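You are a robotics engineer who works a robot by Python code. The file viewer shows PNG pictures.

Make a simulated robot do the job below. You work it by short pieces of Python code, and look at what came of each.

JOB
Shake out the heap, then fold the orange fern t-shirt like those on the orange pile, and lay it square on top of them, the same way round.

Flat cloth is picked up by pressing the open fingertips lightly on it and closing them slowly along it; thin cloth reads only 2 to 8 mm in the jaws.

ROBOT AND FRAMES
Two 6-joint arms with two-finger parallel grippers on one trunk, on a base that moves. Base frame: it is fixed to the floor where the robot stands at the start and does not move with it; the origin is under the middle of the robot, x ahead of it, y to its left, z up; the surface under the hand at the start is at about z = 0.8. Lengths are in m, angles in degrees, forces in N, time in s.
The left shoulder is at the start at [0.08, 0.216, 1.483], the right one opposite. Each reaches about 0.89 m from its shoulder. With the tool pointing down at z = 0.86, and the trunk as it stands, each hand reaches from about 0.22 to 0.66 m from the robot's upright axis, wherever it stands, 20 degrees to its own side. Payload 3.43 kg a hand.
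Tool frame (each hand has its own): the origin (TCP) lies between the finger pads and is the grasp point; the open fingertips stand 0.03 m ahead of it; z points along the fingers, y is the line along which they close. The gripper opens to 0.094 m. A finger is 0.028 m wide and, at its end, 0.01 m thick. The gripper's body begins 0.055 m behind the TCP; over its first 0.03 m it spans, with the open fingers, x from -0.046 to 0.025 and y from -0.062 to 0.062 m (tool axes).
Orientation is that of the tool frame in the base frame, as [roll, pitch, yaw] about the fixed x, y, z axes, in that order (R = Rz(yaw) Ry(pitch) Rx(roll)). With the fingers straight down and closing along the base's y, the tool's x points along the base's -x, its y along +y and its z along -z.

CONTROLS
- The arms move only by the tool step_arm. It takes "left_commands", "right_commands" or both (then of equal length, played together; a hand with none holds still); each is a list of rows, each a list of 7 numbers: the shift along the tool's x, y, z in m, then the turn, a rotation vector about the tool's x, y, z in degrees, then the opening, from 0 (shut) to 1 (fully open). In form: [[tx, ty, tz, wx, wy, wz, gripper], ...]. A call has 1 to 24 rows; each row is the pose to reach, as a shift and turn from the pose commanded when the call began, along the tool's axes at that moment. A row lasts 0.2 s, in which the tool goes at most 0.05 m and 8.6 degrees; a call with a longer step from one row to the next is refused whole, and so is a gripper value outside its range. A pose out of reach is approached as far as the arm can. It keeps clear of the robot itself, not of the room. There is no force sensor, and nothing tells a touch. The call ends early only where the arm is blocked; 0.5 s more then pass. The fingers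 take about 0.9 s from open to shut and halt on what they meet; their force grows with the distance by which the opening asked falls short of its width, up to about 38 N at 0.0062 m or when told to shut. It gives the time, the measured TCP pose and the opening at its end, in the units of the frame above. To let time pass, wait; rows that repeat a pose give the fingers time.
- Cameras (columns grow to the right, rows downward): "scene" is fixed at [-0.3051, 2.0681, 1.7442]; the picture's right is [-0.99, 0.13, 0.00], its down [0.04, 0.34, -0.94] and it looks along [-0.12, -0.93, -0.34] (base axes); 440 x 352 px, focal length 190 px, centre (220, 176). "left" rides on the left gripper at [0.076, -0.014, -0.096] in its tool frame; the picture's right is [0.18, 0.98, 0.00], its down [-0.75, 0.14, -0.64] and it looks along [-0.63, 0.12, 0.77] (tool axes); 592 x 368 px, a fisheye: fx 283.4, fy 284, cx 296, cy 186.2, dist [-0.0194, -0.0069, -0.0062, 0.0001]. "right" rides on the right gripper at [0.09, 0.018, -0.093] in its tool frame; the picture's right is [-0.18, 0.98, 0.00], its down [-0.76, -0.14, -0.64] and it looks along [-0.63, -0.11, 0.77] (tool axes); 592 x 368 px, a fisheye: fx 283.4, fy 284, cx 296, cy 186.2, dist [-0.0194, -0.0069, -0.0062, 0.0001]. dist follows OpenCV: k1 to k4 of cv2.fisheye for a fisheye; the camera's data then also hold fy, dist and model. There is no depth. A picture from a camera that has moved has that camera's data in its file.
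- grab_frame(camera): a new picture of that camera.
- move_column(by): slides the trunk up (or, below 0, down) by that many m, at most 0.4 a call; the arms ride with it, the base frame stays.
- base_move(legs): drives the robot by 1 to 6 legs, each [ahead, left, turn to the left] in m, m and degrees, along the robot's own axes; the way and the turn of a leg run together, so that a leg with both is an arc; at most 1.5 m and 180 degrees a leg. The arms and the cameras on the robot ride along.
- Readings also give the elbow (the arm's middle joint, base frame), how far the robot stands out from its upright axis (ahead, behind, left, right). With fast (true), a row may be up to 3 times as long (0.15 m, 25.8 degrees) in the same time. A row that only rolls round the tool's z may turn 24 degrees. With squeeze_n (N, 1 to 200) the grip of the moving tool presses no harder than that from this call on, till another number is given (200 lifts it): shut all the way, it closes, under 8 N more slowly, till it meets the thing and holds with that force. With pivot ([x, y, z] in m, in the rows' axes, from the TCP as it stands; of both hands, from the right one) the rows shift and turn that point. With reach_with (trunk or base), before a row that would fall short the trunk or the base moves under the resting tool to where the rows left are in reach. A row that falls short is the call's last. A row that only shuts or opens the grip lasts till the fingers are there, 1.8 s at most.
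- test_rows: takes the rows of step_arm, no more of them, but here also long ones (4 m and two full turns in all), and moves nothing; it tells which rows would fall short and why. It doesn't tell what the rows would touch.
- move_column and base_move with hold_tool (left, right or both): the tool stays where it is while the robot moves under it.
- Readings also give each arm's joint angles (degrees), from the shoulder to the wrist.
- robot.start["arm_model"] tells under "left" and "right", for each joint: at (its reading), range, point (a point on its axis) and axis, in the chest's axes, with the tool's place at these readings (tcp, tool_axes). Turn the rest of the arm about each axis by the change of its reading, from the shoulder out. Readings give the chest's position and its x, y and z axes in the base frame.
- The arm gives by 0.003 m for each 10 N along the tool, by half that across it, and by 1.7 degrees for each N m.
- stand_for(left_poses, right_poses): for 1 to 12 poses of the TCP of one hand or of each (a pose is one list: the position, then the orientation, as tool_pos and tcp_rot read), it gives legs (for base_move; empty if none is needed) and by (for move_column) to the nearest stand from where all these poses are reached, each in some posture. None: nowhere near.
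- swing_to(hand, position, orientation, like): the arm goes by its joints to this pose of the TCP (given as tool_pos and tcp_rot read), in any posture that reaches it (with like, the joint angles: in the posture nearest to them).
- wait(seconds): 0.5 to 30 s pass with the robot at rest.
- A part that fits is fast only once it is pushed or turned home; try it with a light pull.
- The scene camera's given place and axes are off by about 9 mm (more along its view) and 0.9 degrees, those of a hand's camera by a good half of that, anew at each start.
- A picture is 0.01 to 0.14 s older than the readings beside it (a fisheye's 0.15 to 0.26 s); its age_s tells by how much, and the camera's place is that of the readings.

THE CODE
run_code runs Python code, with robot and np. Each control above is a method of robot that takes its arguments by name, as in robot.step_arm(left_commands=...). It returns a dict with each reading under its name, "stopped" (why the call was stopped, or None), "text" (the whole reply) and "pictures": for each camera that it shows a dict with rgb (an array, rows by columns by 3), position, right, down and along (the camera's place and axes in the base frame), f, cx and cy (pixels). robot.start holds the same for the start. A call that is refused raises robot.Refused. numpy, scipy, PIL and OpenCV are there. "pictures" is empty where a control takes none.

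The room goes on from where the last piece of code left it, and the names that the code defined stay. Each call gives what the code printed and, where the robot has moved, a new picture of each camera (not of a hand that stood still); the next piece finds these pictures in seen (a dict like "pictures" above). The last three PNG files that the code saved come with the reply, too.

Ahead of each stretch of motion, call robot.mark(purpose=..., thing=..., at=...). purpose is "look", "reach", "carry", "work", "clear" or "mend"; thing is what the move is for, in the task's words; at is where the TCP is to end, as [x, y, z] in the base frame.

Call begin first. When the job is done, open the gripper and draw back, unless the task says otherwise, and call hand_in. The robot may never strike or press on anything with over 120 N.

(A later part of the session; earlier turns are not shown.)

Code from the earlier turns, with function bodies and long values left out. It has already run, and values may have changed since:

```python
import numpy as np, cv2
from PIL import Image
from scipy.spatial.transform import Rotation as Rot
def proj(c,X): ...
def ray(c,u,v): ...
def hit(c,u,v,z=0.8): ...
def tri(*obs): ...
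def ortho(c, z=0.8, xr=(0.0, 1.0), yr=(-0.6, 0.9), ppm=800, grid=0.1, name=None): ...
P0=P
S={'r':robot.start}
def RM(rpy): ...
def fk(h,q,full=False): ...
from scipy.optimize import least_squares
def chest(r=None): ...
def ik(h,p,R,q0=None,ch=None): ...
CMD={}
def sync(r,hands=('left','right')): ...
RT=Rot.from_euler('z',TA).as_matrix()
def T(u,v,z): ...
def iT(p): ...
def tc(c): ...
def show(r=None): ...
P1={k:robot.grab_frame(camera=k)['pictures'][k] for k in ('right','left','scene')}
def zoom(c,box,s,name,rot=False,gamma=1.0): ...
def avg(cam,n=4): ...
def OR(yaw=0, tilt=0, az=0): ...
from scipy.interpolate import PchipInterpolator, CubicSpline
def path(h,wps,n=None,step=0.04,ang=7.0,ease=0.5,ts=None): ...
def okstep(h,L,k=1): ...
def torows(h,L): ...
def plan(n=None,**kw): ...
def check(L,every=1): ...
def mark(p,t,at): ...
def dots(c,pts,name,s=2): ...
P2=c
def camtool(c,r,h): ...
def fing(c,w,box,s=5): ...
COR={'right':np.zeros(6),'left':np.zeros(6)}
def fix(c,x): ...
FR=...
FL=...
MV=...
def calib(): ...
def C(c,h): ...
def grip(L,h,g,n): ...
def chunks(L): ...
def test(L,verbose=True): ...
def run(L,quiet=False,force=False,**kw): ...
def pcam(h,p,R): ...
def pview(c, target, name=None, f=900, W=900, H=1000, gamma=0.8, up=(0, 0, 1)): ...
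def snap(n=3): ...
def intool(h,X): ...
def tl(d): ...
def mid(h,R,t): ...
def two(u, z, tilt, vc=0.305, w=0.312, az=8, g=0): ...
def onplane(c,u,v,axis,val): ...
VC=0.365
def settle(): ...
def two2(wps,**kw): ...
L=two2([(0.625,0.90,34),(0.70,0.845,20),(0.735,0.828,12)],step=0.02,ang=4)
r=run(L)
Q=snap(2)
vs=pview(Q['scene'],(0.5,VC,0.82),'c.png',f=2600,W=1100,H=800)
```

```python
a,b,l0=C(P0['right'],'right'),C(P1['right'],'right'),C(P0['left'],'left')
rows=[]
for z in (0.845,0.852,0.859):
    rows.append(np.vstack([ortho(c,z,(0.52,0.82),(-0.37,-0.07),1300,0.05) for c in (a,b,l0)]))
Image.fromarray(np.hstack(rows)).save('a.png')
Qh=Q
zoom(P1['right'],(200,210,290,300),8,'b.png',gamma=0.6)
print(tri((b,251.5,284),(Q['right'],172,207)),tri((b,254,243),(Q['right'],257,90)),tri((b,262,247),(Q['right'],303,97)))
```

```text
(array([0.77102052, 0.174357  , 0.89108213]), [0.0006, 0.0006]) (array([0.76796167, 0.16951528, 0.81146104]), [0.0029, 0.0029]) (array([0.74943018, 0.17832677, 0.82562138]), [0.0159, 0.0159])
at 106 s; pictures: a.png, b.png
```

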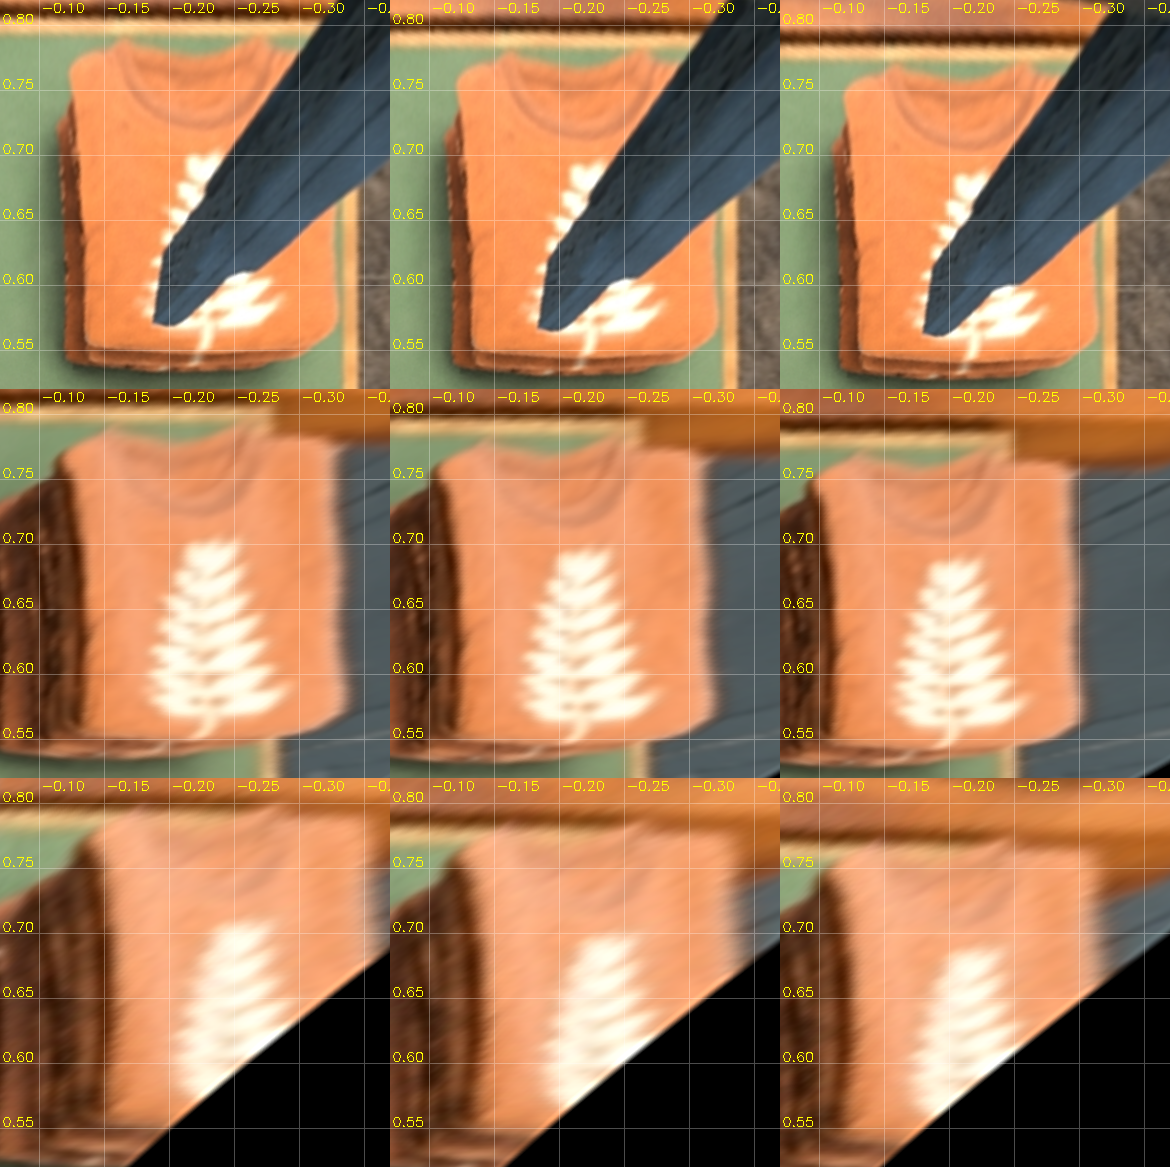

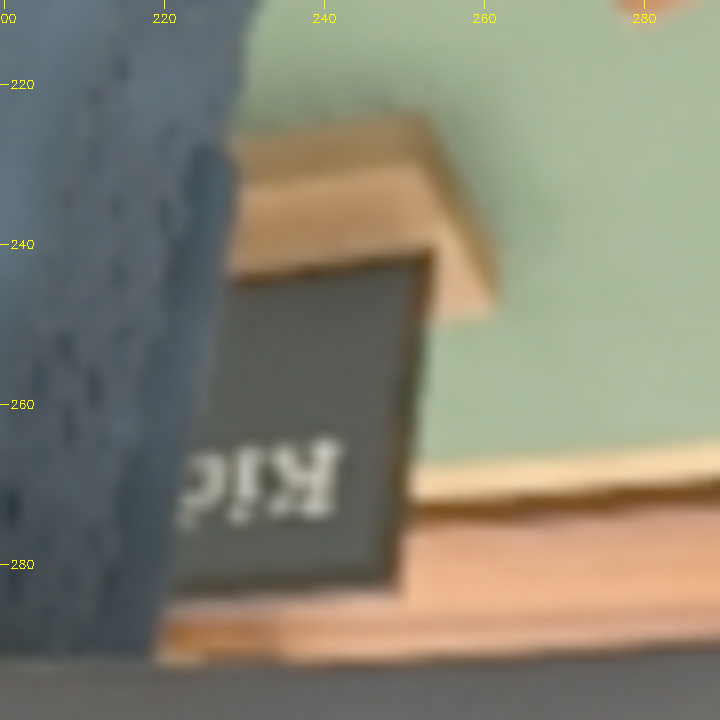

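```python
def chestat(u,v,hd,z=1.2823): return T(u,v,z),RT@Rot.from_euler('z',hd,degrees=True).as_matrix()
def segd(a,b,c,d):
    s=np.linspace(0,1,15)[:,None];A=a+(b-a)*s;B=c+(d-c)*s;return np.linalg.norm(A[:,None]-B[None],axis=2).min()
def armpts(h,q,ch):
    p,R,pts=fk(h,q,True);return [ch[0]+ch[1]@x for x in (pts[1],pts[3],pts[5],p)]
def evalcfg(base,pairs):
    ch=chestat(*base);out=[]
    for pl,pr in pairs:
        ql,el=ik('left',*pl,q0=[0,20,0,80,0,-100,0],ch=ch);qr,er=ik('right',*pr,q0=[0,20,0,80,0,-100,0],ch=ch)
        A,B=armpts('left',ql,ch),armpts('right',qr,ch)
        d=min(segd(A[i],A[i+1],B[j],B[j+1]) for i in range(3) for j in range(3))
        out.append((el,er,round(d,3),ql[[1,3,5]].tolist(),qr[[1,3,5]].tolist()))
    return out
def tp(u,v,z,yaw=0,tilt=0,az=0):
    R=OR(yaw,tilt,az);return T(u,v,z)-R[:,2]*0.03,R
leftfold=[(tp(.41,.61,.80,0,5),tp(.70,.525,.80,0,10)),(tp(.41,.46,.91,0,12),tp(.70,.46,.85,0,10)),(tp(.41,.31,.82,0,10),tp(.70,.40,.82,0,10))]
rightfold=[(tp(.41,.12,.80,0,8),tp(.70,.205,.80,0,10)),(tp(.41,.27,.91,0,12),tp(.70,.27,.85,0,10)),(tp(.41,.42,.82,0,10),tp(.70,.33,.82,0,10))]
for nm,F,bs in (('L',leftfold,[(0.08,0.1,40),(0.08,0.16,40),(0.1,0.16,45),(0.06,0.2,35)]),('R',rightfold,[(0.08,-0.1,40),(0.08,-0.04,40),(0.06,0.0,35)])):
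    for b_ in bs:
        print(nm,b_)
        for o in evalcfg(b_,F): print('   ',o)
```

```text
L (0.08, 0.1, 40)
    (0.0, 0.0182, np.float64(0.272), [22.7, 86.8, -105.6], [63.1, 12.5, -68.2])
    (0.032, 0.0, np.float64(0.222), [12.3, 118.3, -115.0], [46.4, 54.1, -94.2])
    (0.0, 0.0, np.float64(0.148), [5.7, 114.1, -109.8], [36.3, 67.4, -96.9])
L (0.08, 0.16, 40)
    (0.0, 0.0, np.float64(0.264), [17.5, 94.8, -108.0], [47.8, 42.6, -84.2])
    (0.0338, 0.0, np.float64(0.206), [9.4, 122.0, -115.0], [37.2, 71.2, -101.5])
    (0.0, 0.0, np.float64(0.124), [6.6, 113.0, -109.8], [28.7, 80.4, -101.7])
L (0.1, 0.16, 45)
    (0.0, 0.0, np.float64(0.265), [17.9, 94.2, -107.8], [39.6, 57.9, -91.4])
    (0.034, 0.0, np.float64(0.207), [9.4, 121.9, -115.0], [31.6, 81.1, -105.9])
    (0.0, 0.0, np.float64(0.126), [6.2, 113.5, -109.8], [23.4, 89.0, -105.1])
L (0.06, 0.2, 35)
    (0.0, 0.0, np.float64(0.258), [14.3, 99.4, -109.2], [48.5, 41.3, -83.1])
    (0.0342, 0.0, np.float64(0.194), [8.3, 123.3, -115.0], [38.1, 69.6, -100.3])
    (0.0, 0.0, np.float64(0.106), [8.3, 110.8, -109.5], [30.1, 78.1, -100.3])
R (0.08, -0.1, 40)
    (0.0, 0.0, np.float64(0.15), [5.8, 110.4, -108.2], [36.6, 63.2, -93.0])
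    (0.0315, 0.0, np.float64(0.224), [12.9, 117.5, -115.0], [48.4, 50.4, -92.6])
    (0.0, 0.0156, np.float64(0.29), [21.9, 91.3, -105.4], [64.8, 12.5, -70.1])
R (0.08, -0.04, 40)
    (0.0, 0.0, np.float64(0.128), [6.4, 109.6, -108.1], [28.7, 76.8, -98.1])
    (0.0336, 0.0, np.float64(0.209), [9.8, 121.5, -115.0], [38.5, 68.8, -100.5])
    (0.0, 0.0, np.float64(0.282), [16.5, 99.4, -107.5], [48.4, 44.9, -87.2])
R (0.06, 0.0, 35)
    (0.0, 0.0, np.float64(0.109), [8.0, 107.7, -107.9], [30.0, 74.5, -96.8])
    (0.0341, 0.0, np.float64(0.197), [8.5, 123.1, -115.0], [39.4, 67.2, -99.4])
    (0.0, 0.0, np.float64(0.276), [13.1, 104.3, -108.5], [49.0, 43.7, -86.2])
at 106 s; pictures: none, as the robot has not moved
```

```python
mark('clear','t-shirt (hem corners)',T(0.62,0.55,1.03))
pl,Rl=CMD['left'];pr,Rr=CMD['right']
L={'left':[(pl,Rl,0.35)],'right':[(pr,Rr,0.35)]}
L2=plan(left=[(pl+T(0,0,0.05),Rl,0.35),(T(0.62,0.56,1.03),OR(-90,24,0),0.6)],right=[(pr+T(-0.005,0,0.05),Rr,0.35),(T(0.62,0.17,1.03),OR(85,24,0),0.6)],step=0.03)
for h in L: L[h]+=[(p,R,max(g,0.35)) for p,R,g in L2[h]]
check(L)
r=run(L)
Q=snap(3);Qf=Q
ortho(Q['left'],0.803,(0.2,0.9),(0.0,0.75),1300,0.05,'a.png');ortho(Q['right'],0.803,(0.2,0.9),(0.0,0.75),1300,0.05,'b.png')
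ortho(Q['scene'],0.803,(0.2,0.9),(0.0,0.75),1000,0.05,'c.png');
```

```text
left rows 10 worst 0.0071 maxjump 9.3 end [   4.6   31.5    0.   108.4    2.1 -115.   -93.2] elbow rng 49.8 108.4 wrist -115.0 -83.5
right rows 10 worst 0.0052 maxjump 9.3 end [  -9.7   32.4    0.   107.1   -4.3 -115.   -78.1] elbow rng 44.2 107.1 wrist -115.0 -80.7
left hand would fall short: row 10 (row 10: joint 5 at its end (1 is at the shoulder); short by 0.01 m and 0.0 degrees; the last pose is in reach with the trunk moved by 0.05 m; with reach_with the robot looks for a place from which the rows are in reach)
right hand would fall short: row 10 (row 10: joint 5 at its end (1 is at the shoulder); short by 0.006 m and 0.0 degrees; the last pose is in reach with the trunk moved by 0.05 m; with reach_with the robot looks for a place from which the rows are in reach)
Traceback (most recent call last):
  File "code49", line 8, in <module>
    r=run(L)
  File "code18", line 12, in run
    if not force and not test(L,False): raise RuntimeError('not in reach')
                                        ^^^^^^^^^^^^^^^^^^^^^^^^^^^^^^^^^^
RuntimeError: not in reach
at 107 s; pictures: scene
```

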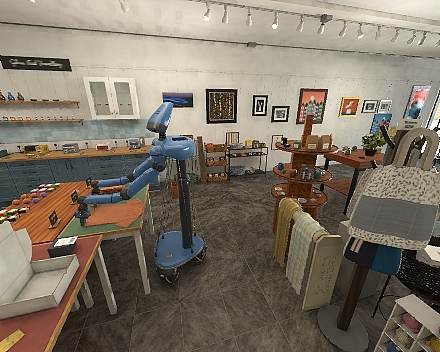

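```python
L={'left':[(pl,Rl,0.35)],'right':[(pr,Rr,0.35)]}
L2=plan(left=[(pl+T(0,0,0.05),Rl,0.35),(T(0.61,0.57,1.0),OR(-90,24,0),0.6)],right=[(pr+T(-0.005,0,0.05),Rr,0.35),(T(0.61,0.16,1.0),OR(85,24,0),0.6)],step=0.03)
for h in L: L[h]+=[(p,R,max(g,0.35)) for p,R,g in L2[h]]
check(L)
r=run(L)
Q=snap(3);Qf=Q
ortho(Q['left'],0.803,(0.2,0.9),(0.0,0.75),1300,0.05,'a.png');ortho(Q['right'],0.803,(0.2,0.9),(0.0,0.75),1300,0.05,'b.png')
ortho(Q['scene'],0.803,(0.2,0.9),(0.0,0.75),1000,0.05,'c.png');
```

```text
left rows 10 worst 0 maxjump 9.7 end [   6.    27.8    0.   109.4    2.6 -113.3  -94.3] elbow rng 49.8 109.4 wrist -113.3 -83.5
right rows 10 worst 0 maxjump 9.7 end [  -8.7   28.3    0.   108.7   -3.8 -113.1  -78.6] elbow rng 44.2 108.7 wrist -113.1 -80.7
left err mm [ 0.4  0.1 -0.6] deg 0.1
right err mm [ 0.6 -1.4 -1.2] deg 0.2
t 115.0 stopped None base [-0.0428, 0.3088, 8.4] chest z 1.2823
left T [0.6104 0.5701 0.9994] rot [156.0, 0.1, 98.5] w 0.0568 q [6.0, 27.9, 0.0, 109.3, 2.6, -113.3, -94.3]
right T [0.6106 0.1586 0.9988] rot [-156.1, 2.1, -86.0] w 0.0595 q [-8.4, 28.2, 0.0, 108.5, -3.6, -112.9, -78.9]
at 115 s; pictures: scene, right, left, a.png, b.png, c.png
```

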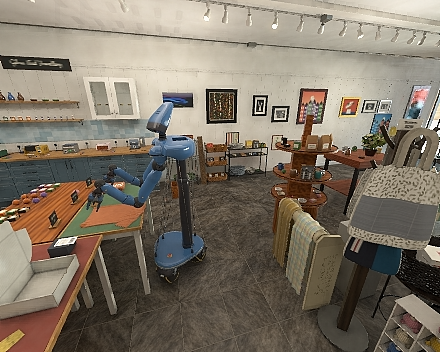

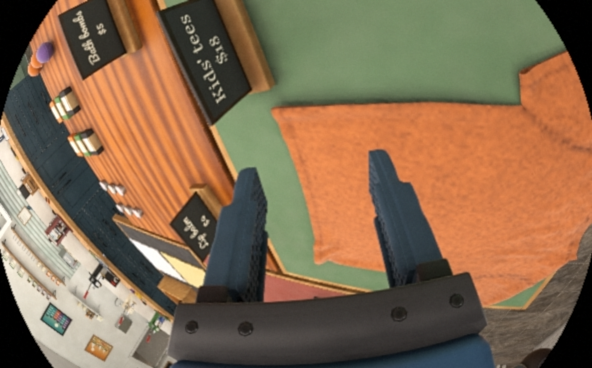

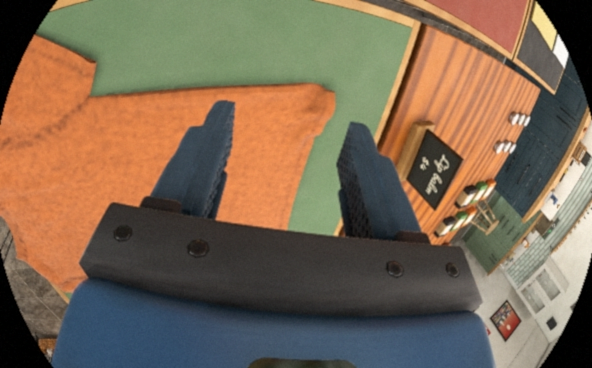

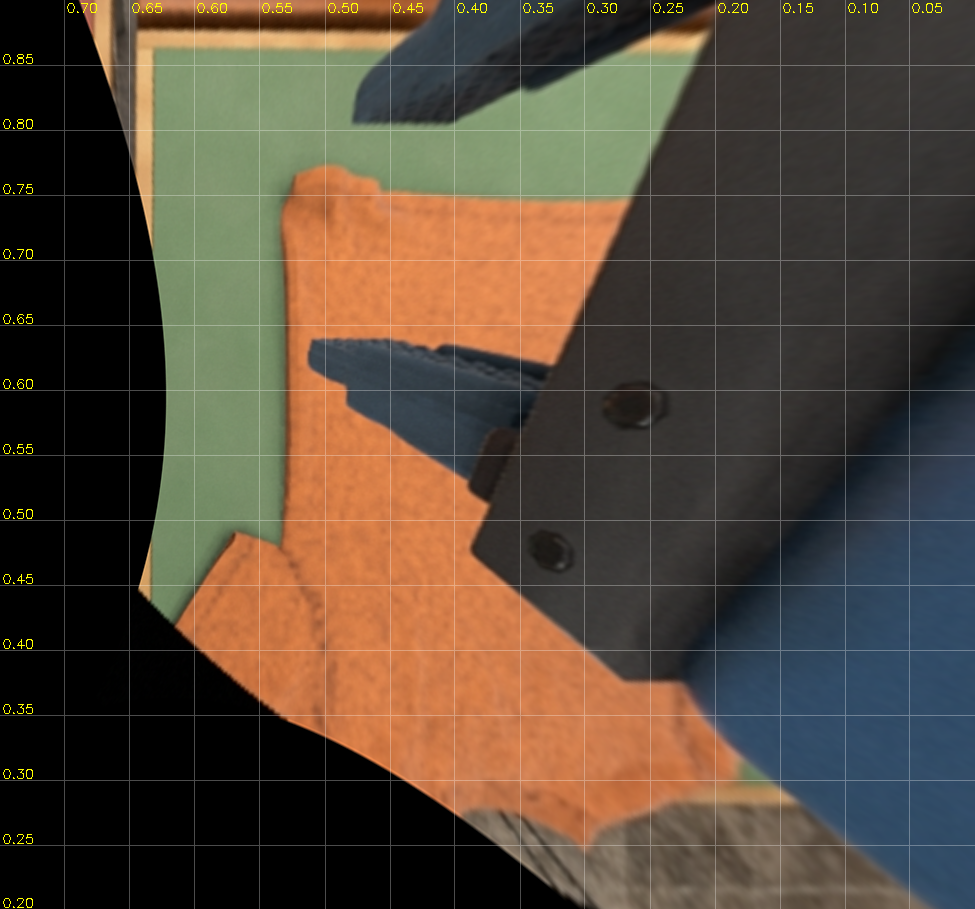

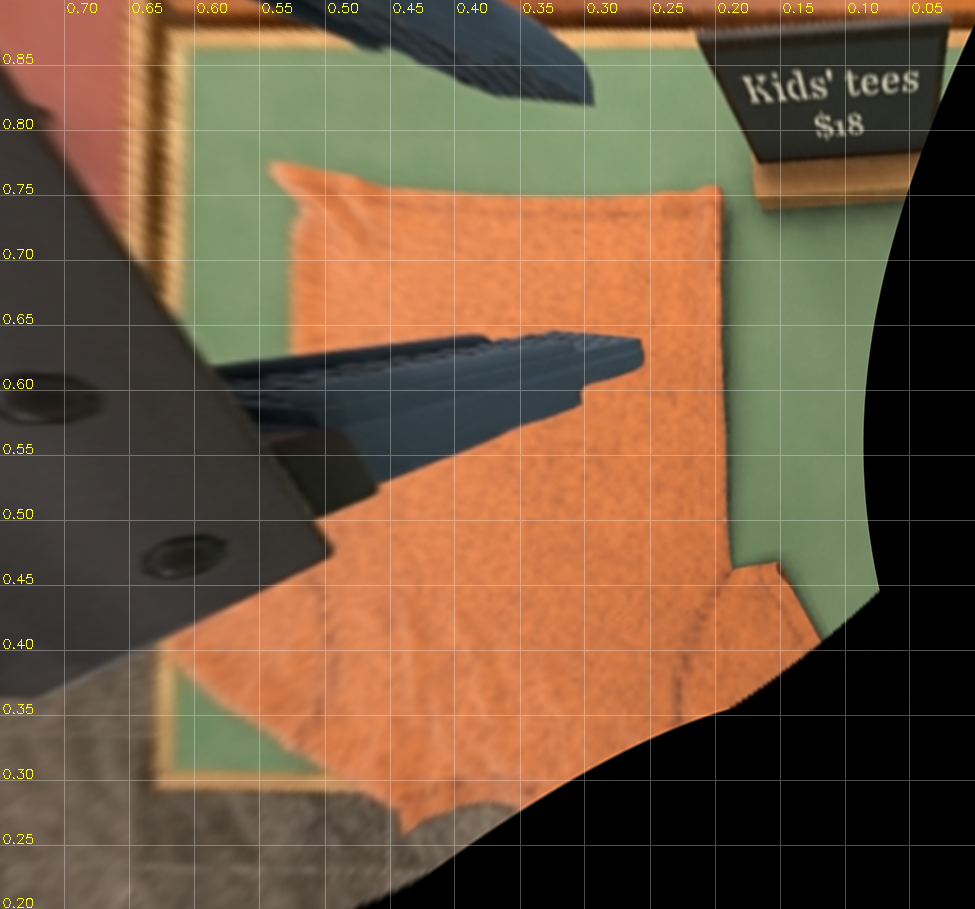

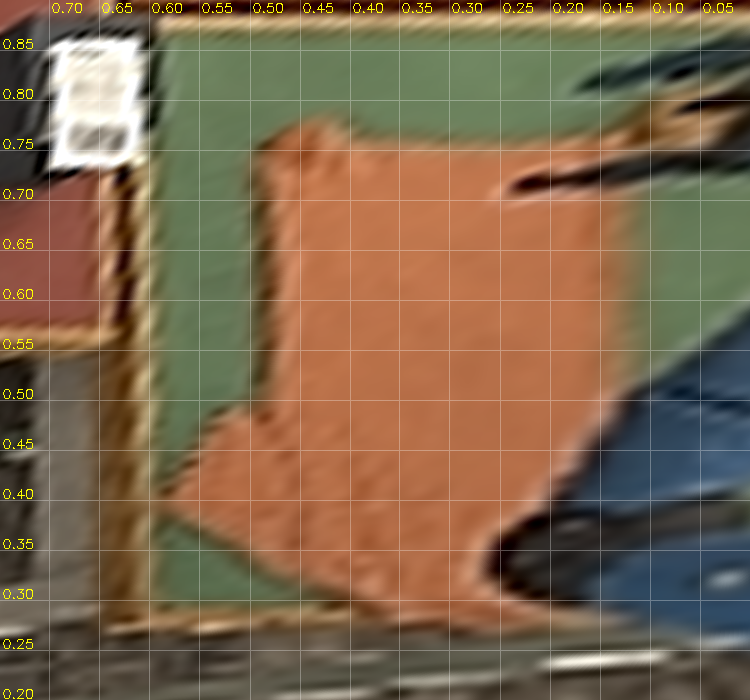

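```python
def basepose():
    x,y,hd=S['r']['robot x, y, heading'];p=iT([x,y,0]);return p[0],p[1],hd-8.4
def leg(u,v,hd):
    u0,v0,h0=basepose();d=hd-h0;a=np.radians(h0+d/2);k=1/np.sinc(np.radians(d/2)/np.pi)
    du,dv=u-u0,v-v0;return [float(k*(du*np.cos(a)+dv*np.sin(a))),float(k*(-du*np.sin(a)+dv*np.cos(a))),float(d)]
mark('reach','t-shirt: left sleeve and left side',T(0.70,0.52,0.83))
r=robot.base_move(legs=[leg(0.09,0.14,42)]);settle();show();print(basepose())
nl=tp(0.425,0.595,0.875,0,16,20);fr=tp(0.70,0.515,0.875,0,10,0)
L=plan(left=[(*nl,0.55)],right=[(*fr,0.55)]);check(L);test(L)
```

```text
t 118.0 stopped None base [0.0684, 0.149, 51.3] chest z 1.2823
left T [0.3586 0.742  0.9991] rot [156.1, 0.1, 141.3] w 0.0568 q [6.0, 27.9, 0.0, 109.3, 2.6, -113.3, -94.3]
right T [0.6383 0.4401 0.9994] rot [-156.1, 2.1, -43.2] w 0.0565 q [-8.4, 28.3, 0.0, 108.5, -3.6, -113.0, -78.9]
(np.float64(0.0894), np.float64(0.1374), 42.9)
left rows 21 worst 0 maxjump 3.9 end [ -11.1   17.3    0.   108.     3.4 -109.6  -30. ] elbow rng 108.0 109.9 wrist -113.5 -109.6
right rows 21 worst 0 maxjump 7.9 end [-10.2  46.1   0.   59.2  -8.1 -99.2  51.2] elbow rng 59.2 107.7 wrist -112.4 -99.2
every row is in reach
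at 118 s; pictures: scene, right, left
```

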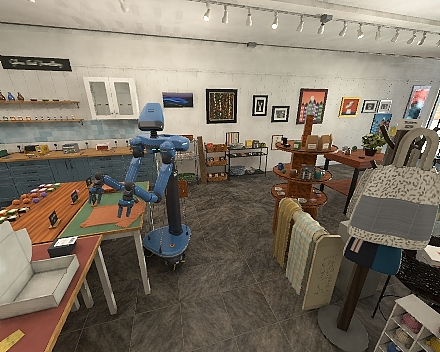

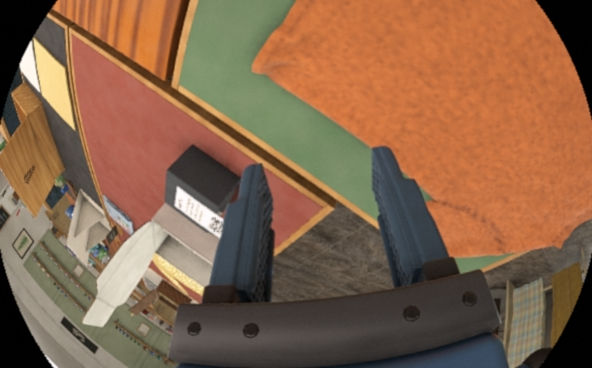

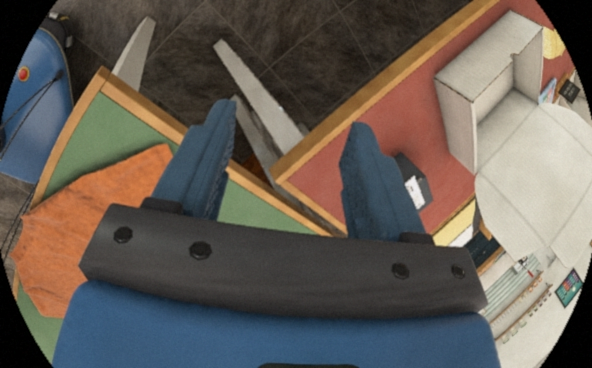

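```python
Lpre=L
Qb=snap(2)
def unfix(c,h):
    # undo the present correction (table-frame camera)
    x=COR[h];d=dict(c);B=np.array([c['right'],c['down'],c['along']]).T@Rot.from_rotvec(-x[3:]).as_matrix()
    d['position']=c['position']-B@x[:3];d['right'],d['down'],d['along']=B.T;return d
VW=[(tc(P0['left']),'left',0),(tc(P0['right']),'right',0),(tc(P1['left']),'left',1),(tc(P1['right']),'right',1),(tc(P2),'right',1)]
for q,g in ((Qh,2),(Qf,2),(Qb,3)):
    for h in ('left','right'): VW.append((unfix(q[h],h),h,g))
E0={'far':(0,0.868,1),'near':(0,0.298,-1),'left':(1,0.63,1),'right':(1,-0.378,-1)}
def edgepts(c0,h):
    c=fix(c0,COR[h]);im=c['rgb'].astype(np.float32);g=(im[...,1]-im[...,0])/(im.sum(2)+1);out=[]
    br=im.sum(2)
    for e,(ax,val,sg) in E0.items():
        rng=np.arange(-0.35,0.62,0.02) if ax==0 else np.arange(0.32,0.85,0.02)
        for t in rng:
            s=np.linspace(-0.04,0.04,161);X=np.zeros((161,3));X[:,ax]=val+sg*s;X[:,1-ax]=t;X[:,2]=0.8
            uv=proj(c,X).astype(np.float32)
            if uv.min()<3 or uv[:,0].max()>588 or uv[:,1].max()>364 or np.hypot(*(uv-[296,186]).T).max()>290: continue
            G=cv2.remap(g,uv[None,:,0],uv[None,:,1],cv2.INTER_LINEAR)[0];rgb=cv2.remap(im,uv[None,:,0],uv[None,:,1],cv2.INTER_LINEAR)[0]
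            if G[:8].min()<0.035 or rgb[0,1]<rgb[0,2]*1.15: continue
            i=np.argmax(G<-0.01)
            if i<9 or i>140: continue
            j=min(160,i+12);w=rgb[j]
            if not(w[0]>150 and 0.68<w[1]/w[0]<0.9 and w[2]/w[0]<0.72): continue
            out.append((e,uv[i]))
    return out
EP=[edgepts(c,h) for c,h,g in VW];print([{e:sum(1 for a,b in ep if a==e) for e in E0} for ep in EP])
def rays(c,uv): return np.array([ray(c,*p) for p in uv])
EC=[]
for (c,h,g),ep in zip(VW,EP):
    if not ep: continue
    D=rays(c,[p for e,p in ep]);B=np.array([c['right'],c['down'],c['along']]).T
    EC.append((c,h,g,D@B,[e for e,p in ep]))
def f(x,verbose=False):
    X={'right':x[:6],'left':x[6:12]};zt=x[12];ev=dict(zip(E0,x[13:17]));th=x[17];off=np.r_[np.zeros(3),x[18:27]].reshape(4,3);res=[]
    for h,F in (('right',FR),('left',FL)):
        for cc,p,uv in F: res+=list((proj(fix(cc,X[h]),p)-uv)/1.5)
        res+=list(X[h][:3]/0.005)+list(X[h][3:]/np.radians(0.6))
    for ob in MV:
        o=[(fix(cc,X[h]),u,v) for cc,h,u,v in ob];p=tri(*o)[0]
        for cc,u,v in o: res+=list((proj(cc,p)-(u,v))/1.5)
    res+=list((off[1:]/[0.002,0.002,0.002]).ravel())
    for c,h,g,Dc,es in EC:
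        d=fix(c,X[h]);D=Dc@np.array([d['right'],d['down'],d['along']]);o=d['position']+[off[g,0],off[g,1],0];a=th+off[g,2];rr=[]
        for Di,e in zip(D,es):
            ax=E0[e][0];n=np.array([np.cos(a),np.sin(a),0]) if ax==0 else np.array([-np.sin(a),np.cos(a),0]);t=np.array([-n[1],n[0],0])
            N=np.cross(t,n*ev[e]+[0,0,zt]-o);N/=np.linalg.norm(N);rr.append(283*(N@Di))
        if verbose: print(h,g,{e:round(float(np.mean([r_ for r_,k in zip(rr,es) if k==e])),1) for e in set(es)})
        res+=list(np.array(rr)/1.5)
    return np.array(res)
x0=np.r_[COR['right'],COR['left'],0.8,[v[1] for v in E0.values()],0,np.zeros(9)]
s=least_squares(f,x0,x_scale=0.005,loss='soft_l1');f(s.x,True)
cov=np.linalg.inv(s.jac.T@s.jac);print('z',s.x[12],np.sqrt(cov[12,12]),'edges',s.x[13:17],np.degrees(s.x[17]),s.x[18:].round(4))
for h,x in (('right',s.x[:6]),('left',s.x[6:12])): print(h,(x[:3]*1000).round(1),np.degrees(x[3:]).round(2))
```

```text
[{'far': 3, 'near': 0, 'left': 9, 'right': 0}, {'far': 23, 'near': 0, 'left': 0, 'right': 13}, {'far': 7, 'near': 1, 'left': 4, 'right': 0}, {'far': 22, 'near': 0, 'left': 18, 'right': 1}, {'far': 21, 'near': 9, 'left': 4, 'right': 0}, {'far': 10, 'near': 0, 'left': 0, 'right': 0}, {'far': 6, 'near': 0, 'left': 0, 'right': 0}, {'far': 9, 'near': 0, 'left': 0, 'right': 0}, {'far': 10, 'near': 2, 'left': 11, 'right': 0}, {'far': 0, 'near': 4, 'left': 7, 'right': 0}, {'far': 6, 'near': 0, 'left': 15, 'right': 0}]
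left 0 {'far': 0.4, 'left': 0.1}
right 0 {'right': 0.0, 'far': 0.2}
left 1 {'near': 0.2, 'far': 0.3, 'left': -0.3}
right 1 {'right': -0.7, 'far': -0.0, 'left': -0.2}
right 1 {'near': 0.1, 'far': -0.1, 'left': 2.1}
left 2 {'far': -0.0}
right 2 {'far': 0.2}
left 2 {'far': 0.2}
right 2 {'near': -0.8, 'far': -0.3, 'left': 0.3}
left 3 {'near': 0.0, 'left': 0.5}
right 3 {'far': -0.2, 'left': -0.4}
z 0.7978577125881352 0.0009697471329878018 edges [ 0.86875142  0.29334967  0.6346921  -0.38673564] -0.06376850259704477 [-0.0009 -0.0062  0.0006 -0.0004  0.001  -0.001  -0.001  -0.0004  0.0005]
right [-8.8 -3.6 -3.8] [-0.25  0.69 -0.2 ]
left [2.  4.7 4.8] [-0.39  0.52 -0.31]
at 118 s; pictures: none, as the robot has not moved
```

```python
COR['right']=s.x[:6].copy();COR['left']=s.x[6:12].copy()
r=run(Lpre)
Q=snap(2)
ortho(Q['left'],0.804,(0.33,0.63),(0.45,0.70),3000,0.02,'a.png');ortho(Q['right'],0.804,(0.6,0.88),(0.38,0.66),3000,0.02,'b.png');
```

```text
left err mm [-0.2  0.2 -0. ] deg 0.4
right err mm [ 0.2 -0.1  0.3] deg 0.1
t 123.5 stopped None base [0.0684, 0.1491, 51.3] chest z 1.2823
left T [0.417  0.5923 0.9038] rot [174.1, 15.1, -172.6] w 0.0517 q [-11.1, 17.1, 0.0, 108.3, 3.3, -109.5, -30.3]
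right T [0.695  0.5149 0.9048] rot [-179.9, 10.0, -171.5] w 0.0523 q [-10.3, 46.1, 0.0, 59.3, -8.1, -99.4, 51.1]
at 124 s; pictures: scene, right, left, a.png, b.png
```

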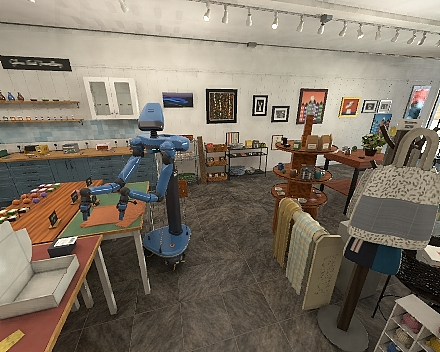

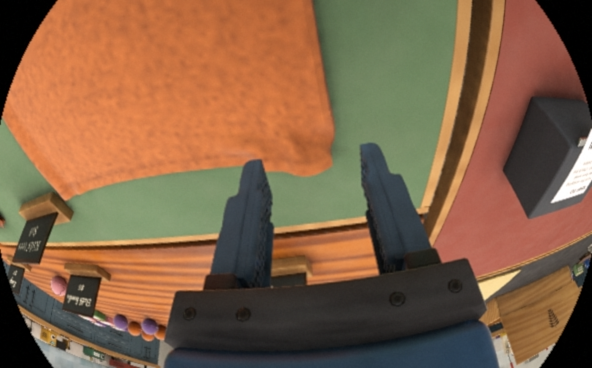

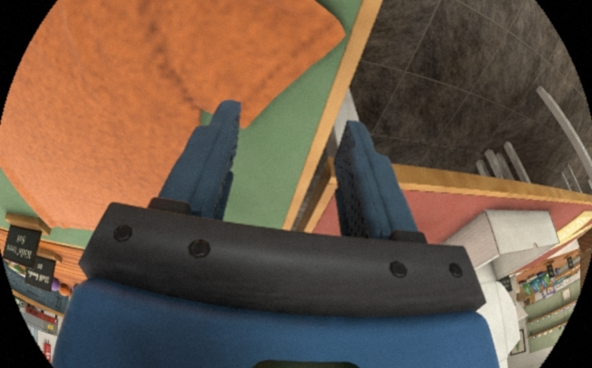

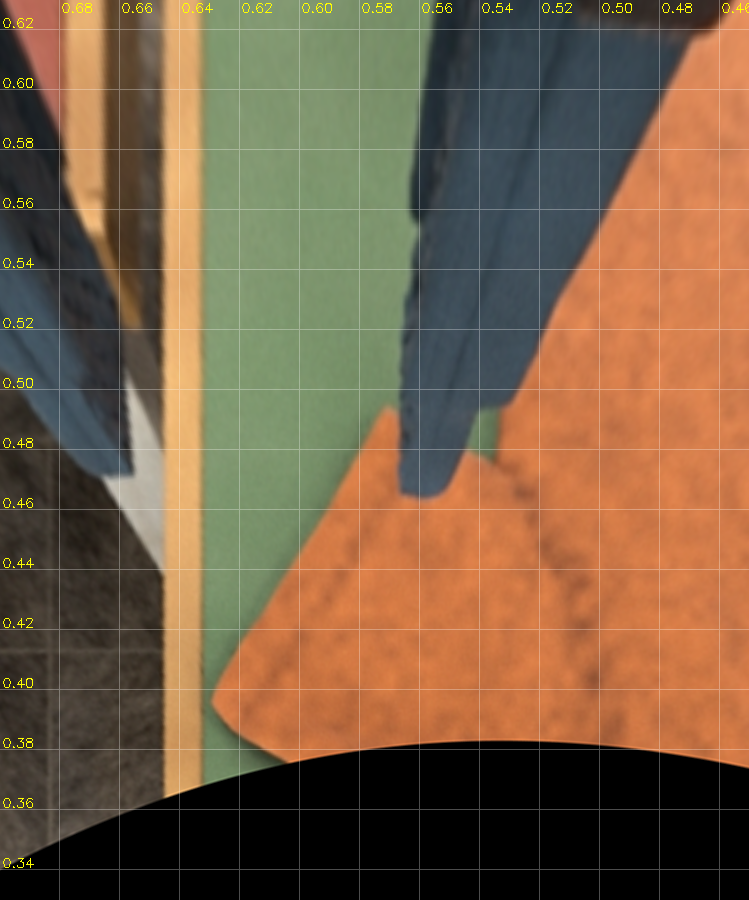

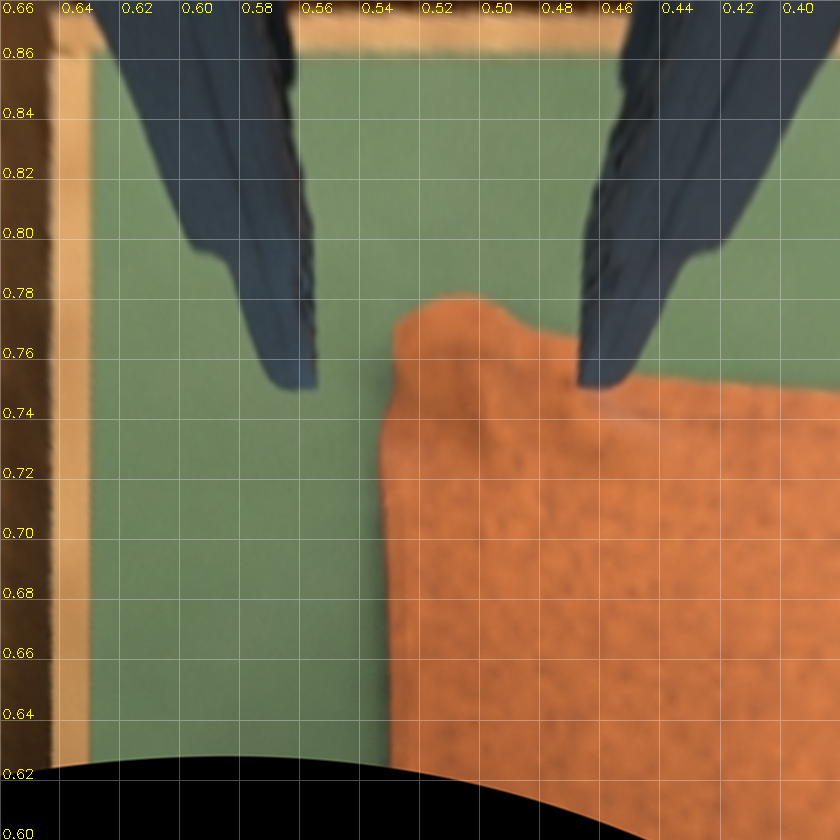

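```python
def lean(yaw,lu,lv):
    return OR(yaw,np.hypot(lu,lv),np.degrees(np.arctan2(lv,lu)))
def tq(u,v,z,R,g): return (T(u,v,z)-R[:,2]*0.03,R,g)
Rn=lean(0,4,-2.5);Rf=lean(0,4,-2.5)
L=plan(left=[tq(0.406,0.611,0.825,Rn,0.48),tq(0.405,0.6115,0.801,Rn,0.48)],right=[tq(0.702,0.515,0.825,Rf,0.48),tq(0.702,0.515,0.801,Rf,0.48)],step=0.016,ease=0.9);check(L)
r=run(L)
Q=snap(1)
a=zoom(Q['left'],(170,20,420,220),3,None,gamma=0.7);b=zoom(Q['right'],(180,40,430,240),3,None,gamma=0.7);Image.fromarray(np.hstack([a,b])).save('a.png')
```

```text
left rows 7 worst 0 maxjump 4.7 end [  -7.6   20.4    0.    90.6    4.6 -109.1  -33.6] elbow rng 90.6 106.9 wrist -112.7 -109.1
right rows 7 worst 0 maxjump 6.7 end [ -8.9  53.5   0.   32.1  -4.7 -85.1  52. ] elbow rng 32.1 57.7 wrist -98.6 -85.1
left err mm [-0.6  0.2  1.5] deg 0.3
right err mm [0.2 0.3 1.4] deg 0.1
t 125.6 stopped None base [0.0684, 0.1491, 51.3] chest z 1.2824
left T [0.4023 0.613  0.8324] rot [-177.5, 4.0, -171.8] w 0.0452 q [-7.5, 20.5, 0.0, 90.8, 4.7, -109.4, -33.8]
right T [0.7001 0.5166 0.8323] rot [-177.5, 4.0, -171.6] w 0.0491 q [-8.9, 53.6, 0.0, 32.0, -4.7, -85.1, 52.0]
at 126 s; pictures: scene, right, left, a.png
```

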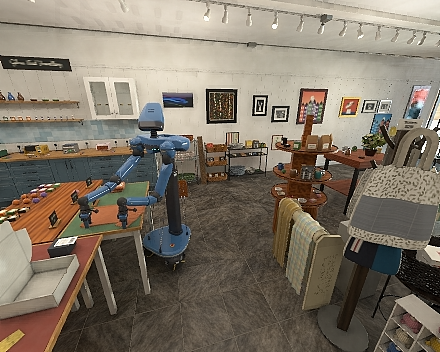

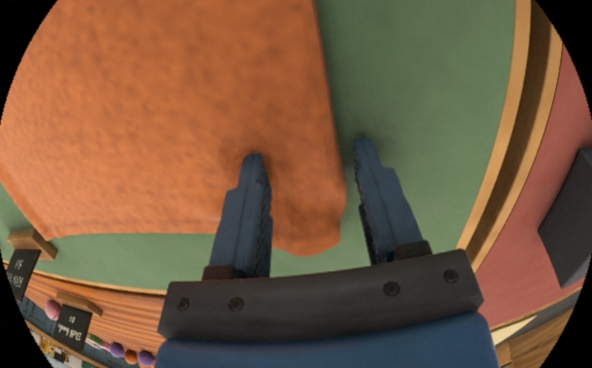

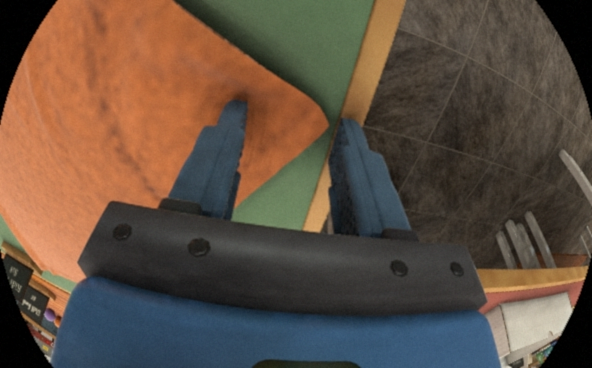

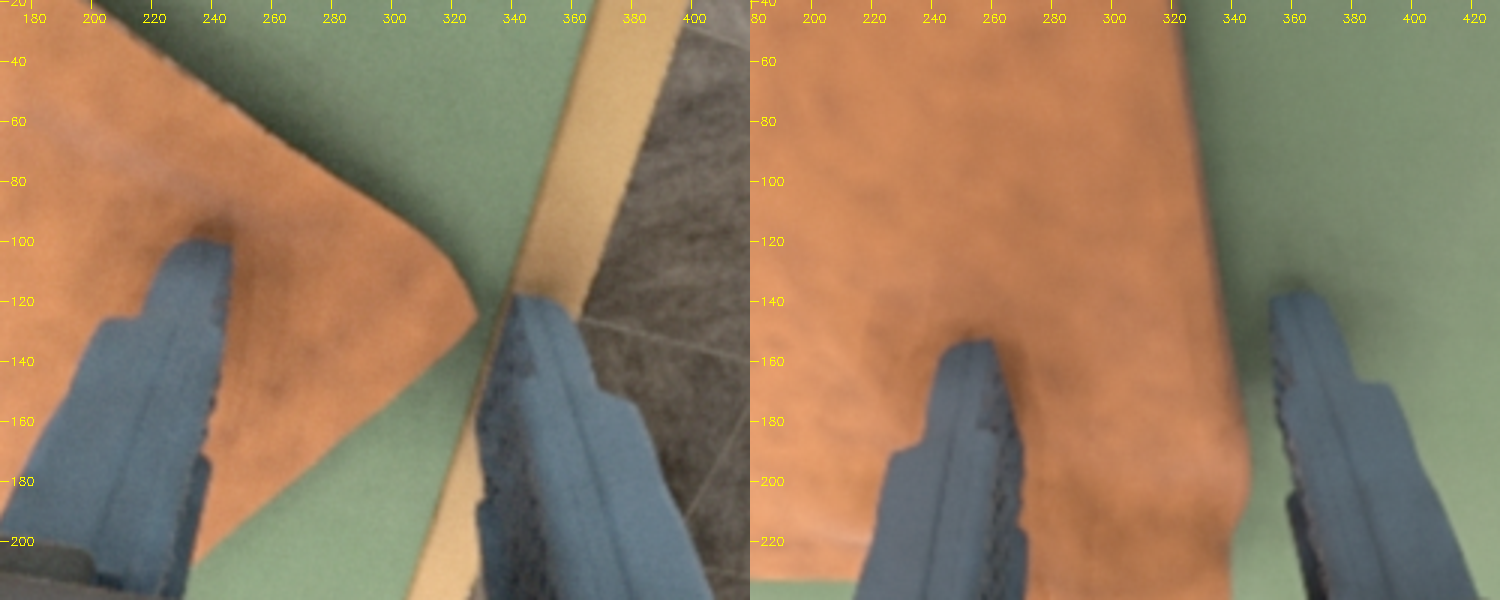

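```python
n=7
L={'left':[tq(0.405,0.6115-0.010*(i+1)/n,0.801,Rn,0.48*(1-(i+1)/n)) for i in range(n)],'right':[tq(0.702,0.515-0.010*(i+1)/n,0.801,Rf,0.48*(1-(i+1)/n)) for i in range(n)]}
r=run(L)
Q=snap(1)
a=zoom(Q['left'],(170,20,420,220),3,None,gamma=0.7);b=zoom(Q['right'],(180,40,430,240),3,None,gamma=0.7);Image.fromarray(np.hstack([a,b])).save('a.png')
```

```text
left err mm [-1.   0.9  2. ] deg 0.2
right err mm [-0.3  1.1  2.1] deg 0.3
t 127.4 stopped None base [0.0684, 0.1492, 51.3] chest z 1.2823
left T [0.4019 0.6037 0.8329] rot [-177.7, 4.0, -171.5] w 0.0046 q [-8.5, 19.6, 0.0, 92.3, 4.4, -109.8, -32.6]
right T [0.6996 0.5074 0.833 ] rot [-177.8, 4.0, -171.6] w 0.0034 q [-8.3, 50.3, 0.0, 38.9, -4.5, -88.3, 51.2]
at 127 s; pictures: scene, right, left, a.png
```

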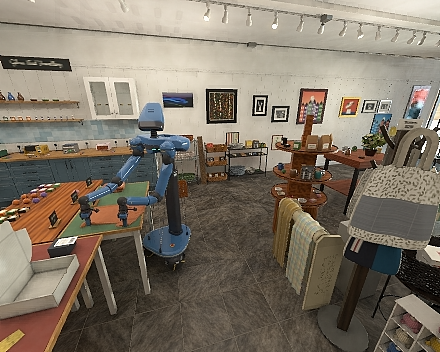

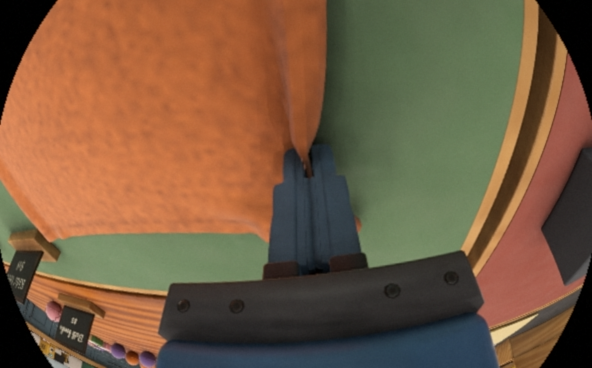

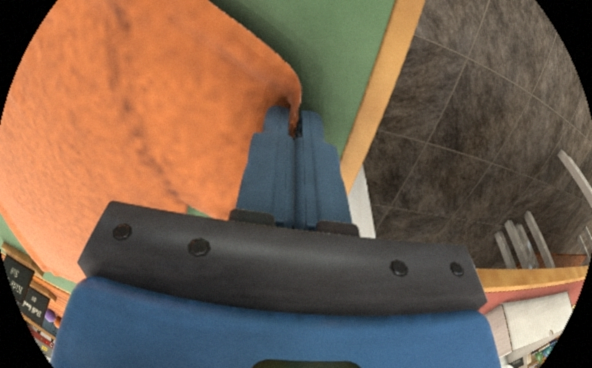

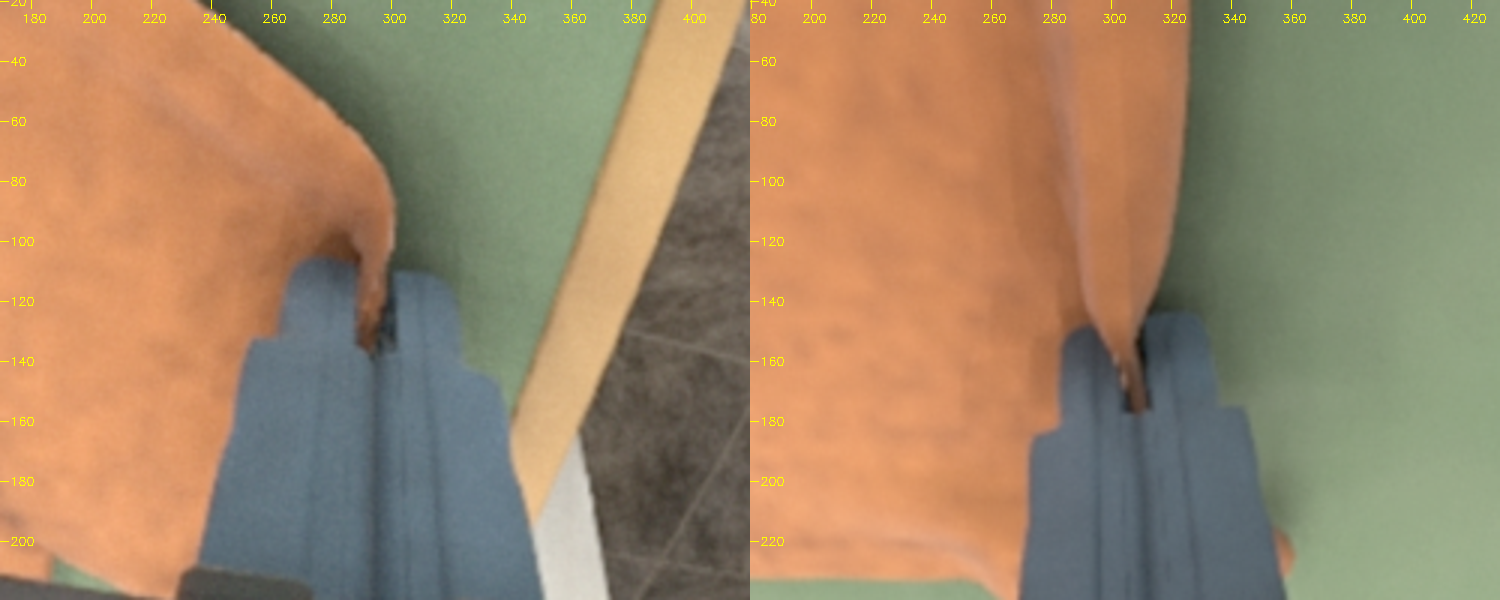

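```python
def arc(u0,u1,v0,v1,h,z1,leans,n=14,z0=0.803,yaw=(0,0)):
    out=[]
    for i in range(1,n+1):
        t=i/n;t=0.5*t+0.5*(3*t*t-2*t**3);th=np.pi*t
        f=PchipInterpolator(np.linspace(0,1,len(leans)),np.array(leans,float))(t)
        out.append(tq(u0+(u1-u0)*t,(v0+v1)/2+(v0-v1)/2*np.cos(th),z0+h*np.sin(th)+(z1-z0)*t,lean(yaw[0]+(yaw[1]-yaw[0])*t,*f),0))
    return out
L={'left':arc(0.405,0.402,0.602,0.320,0.122,0.817,[(4,-2.5),(18,4),(25,4),(23,0),(13,0)],16),
   'right':arc(0.702,0.702,0.506,0.416,0.040,0.815,[(4,-2.5),(6,10),(5,24)],16)}
check(L);print([okstep(h,l) for h,l in L.items()])
mark('work','fold the t-shirt: left side and sleeve in',L['left'][-1][0])
r=run(L)
Q=snap(2)
ortho(Q['left'],0.808,(0.25,0.85),(0.1,0.7),1400,0.05,'a.png');ortho(Q['right'],0.808,(0.55,0.88),(0.25,0.6),2000,0.02,'b.png')
vs=pview(Q['scene'],(0.5,VC,0.82),'c.png',f=2600,W=1100,H=700)
```

```text
left rows 16 worst 0 maxjump 6.0 end [ -47.8    2.5    0.   117.    -1.2 -106.5    4.6] elbow rng 96.5 133.5 wrist -114.5 -106.5
right rows 16 worst 0 maxjump 5.4 end [  6.1  21.8   0.   87.3  16.  -90.3  39.3] elbow rng 41.7 87.6 wrist -99.2 -89.6
[True, True]
left err mm [-0.8 -0.3  0.3] deg 0.2
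right err mm [-0.3 -0.2  0.8] deg 0.3
t 131.0 stopped None base [0.0684, 0.1491, 51.3] chest z 1.2823
left T [0.3944 0.3197 0.8465] rot [179.9, 13.1, -171.5] w 0.0046 q [-47.9, 2.2, 0.0, 117.3, -1.3, -106.5, 4.7]
right T [0.6992 0.4036 0.8431] rot [155.8, 5.0, -172.4] w 0.0034 q [6.1, 21.7, 0.0, 87.7, 16.1, -90.4, 39.2]
at 131 s; pictures: scene, right, left, a.png, b.png, c.png
```

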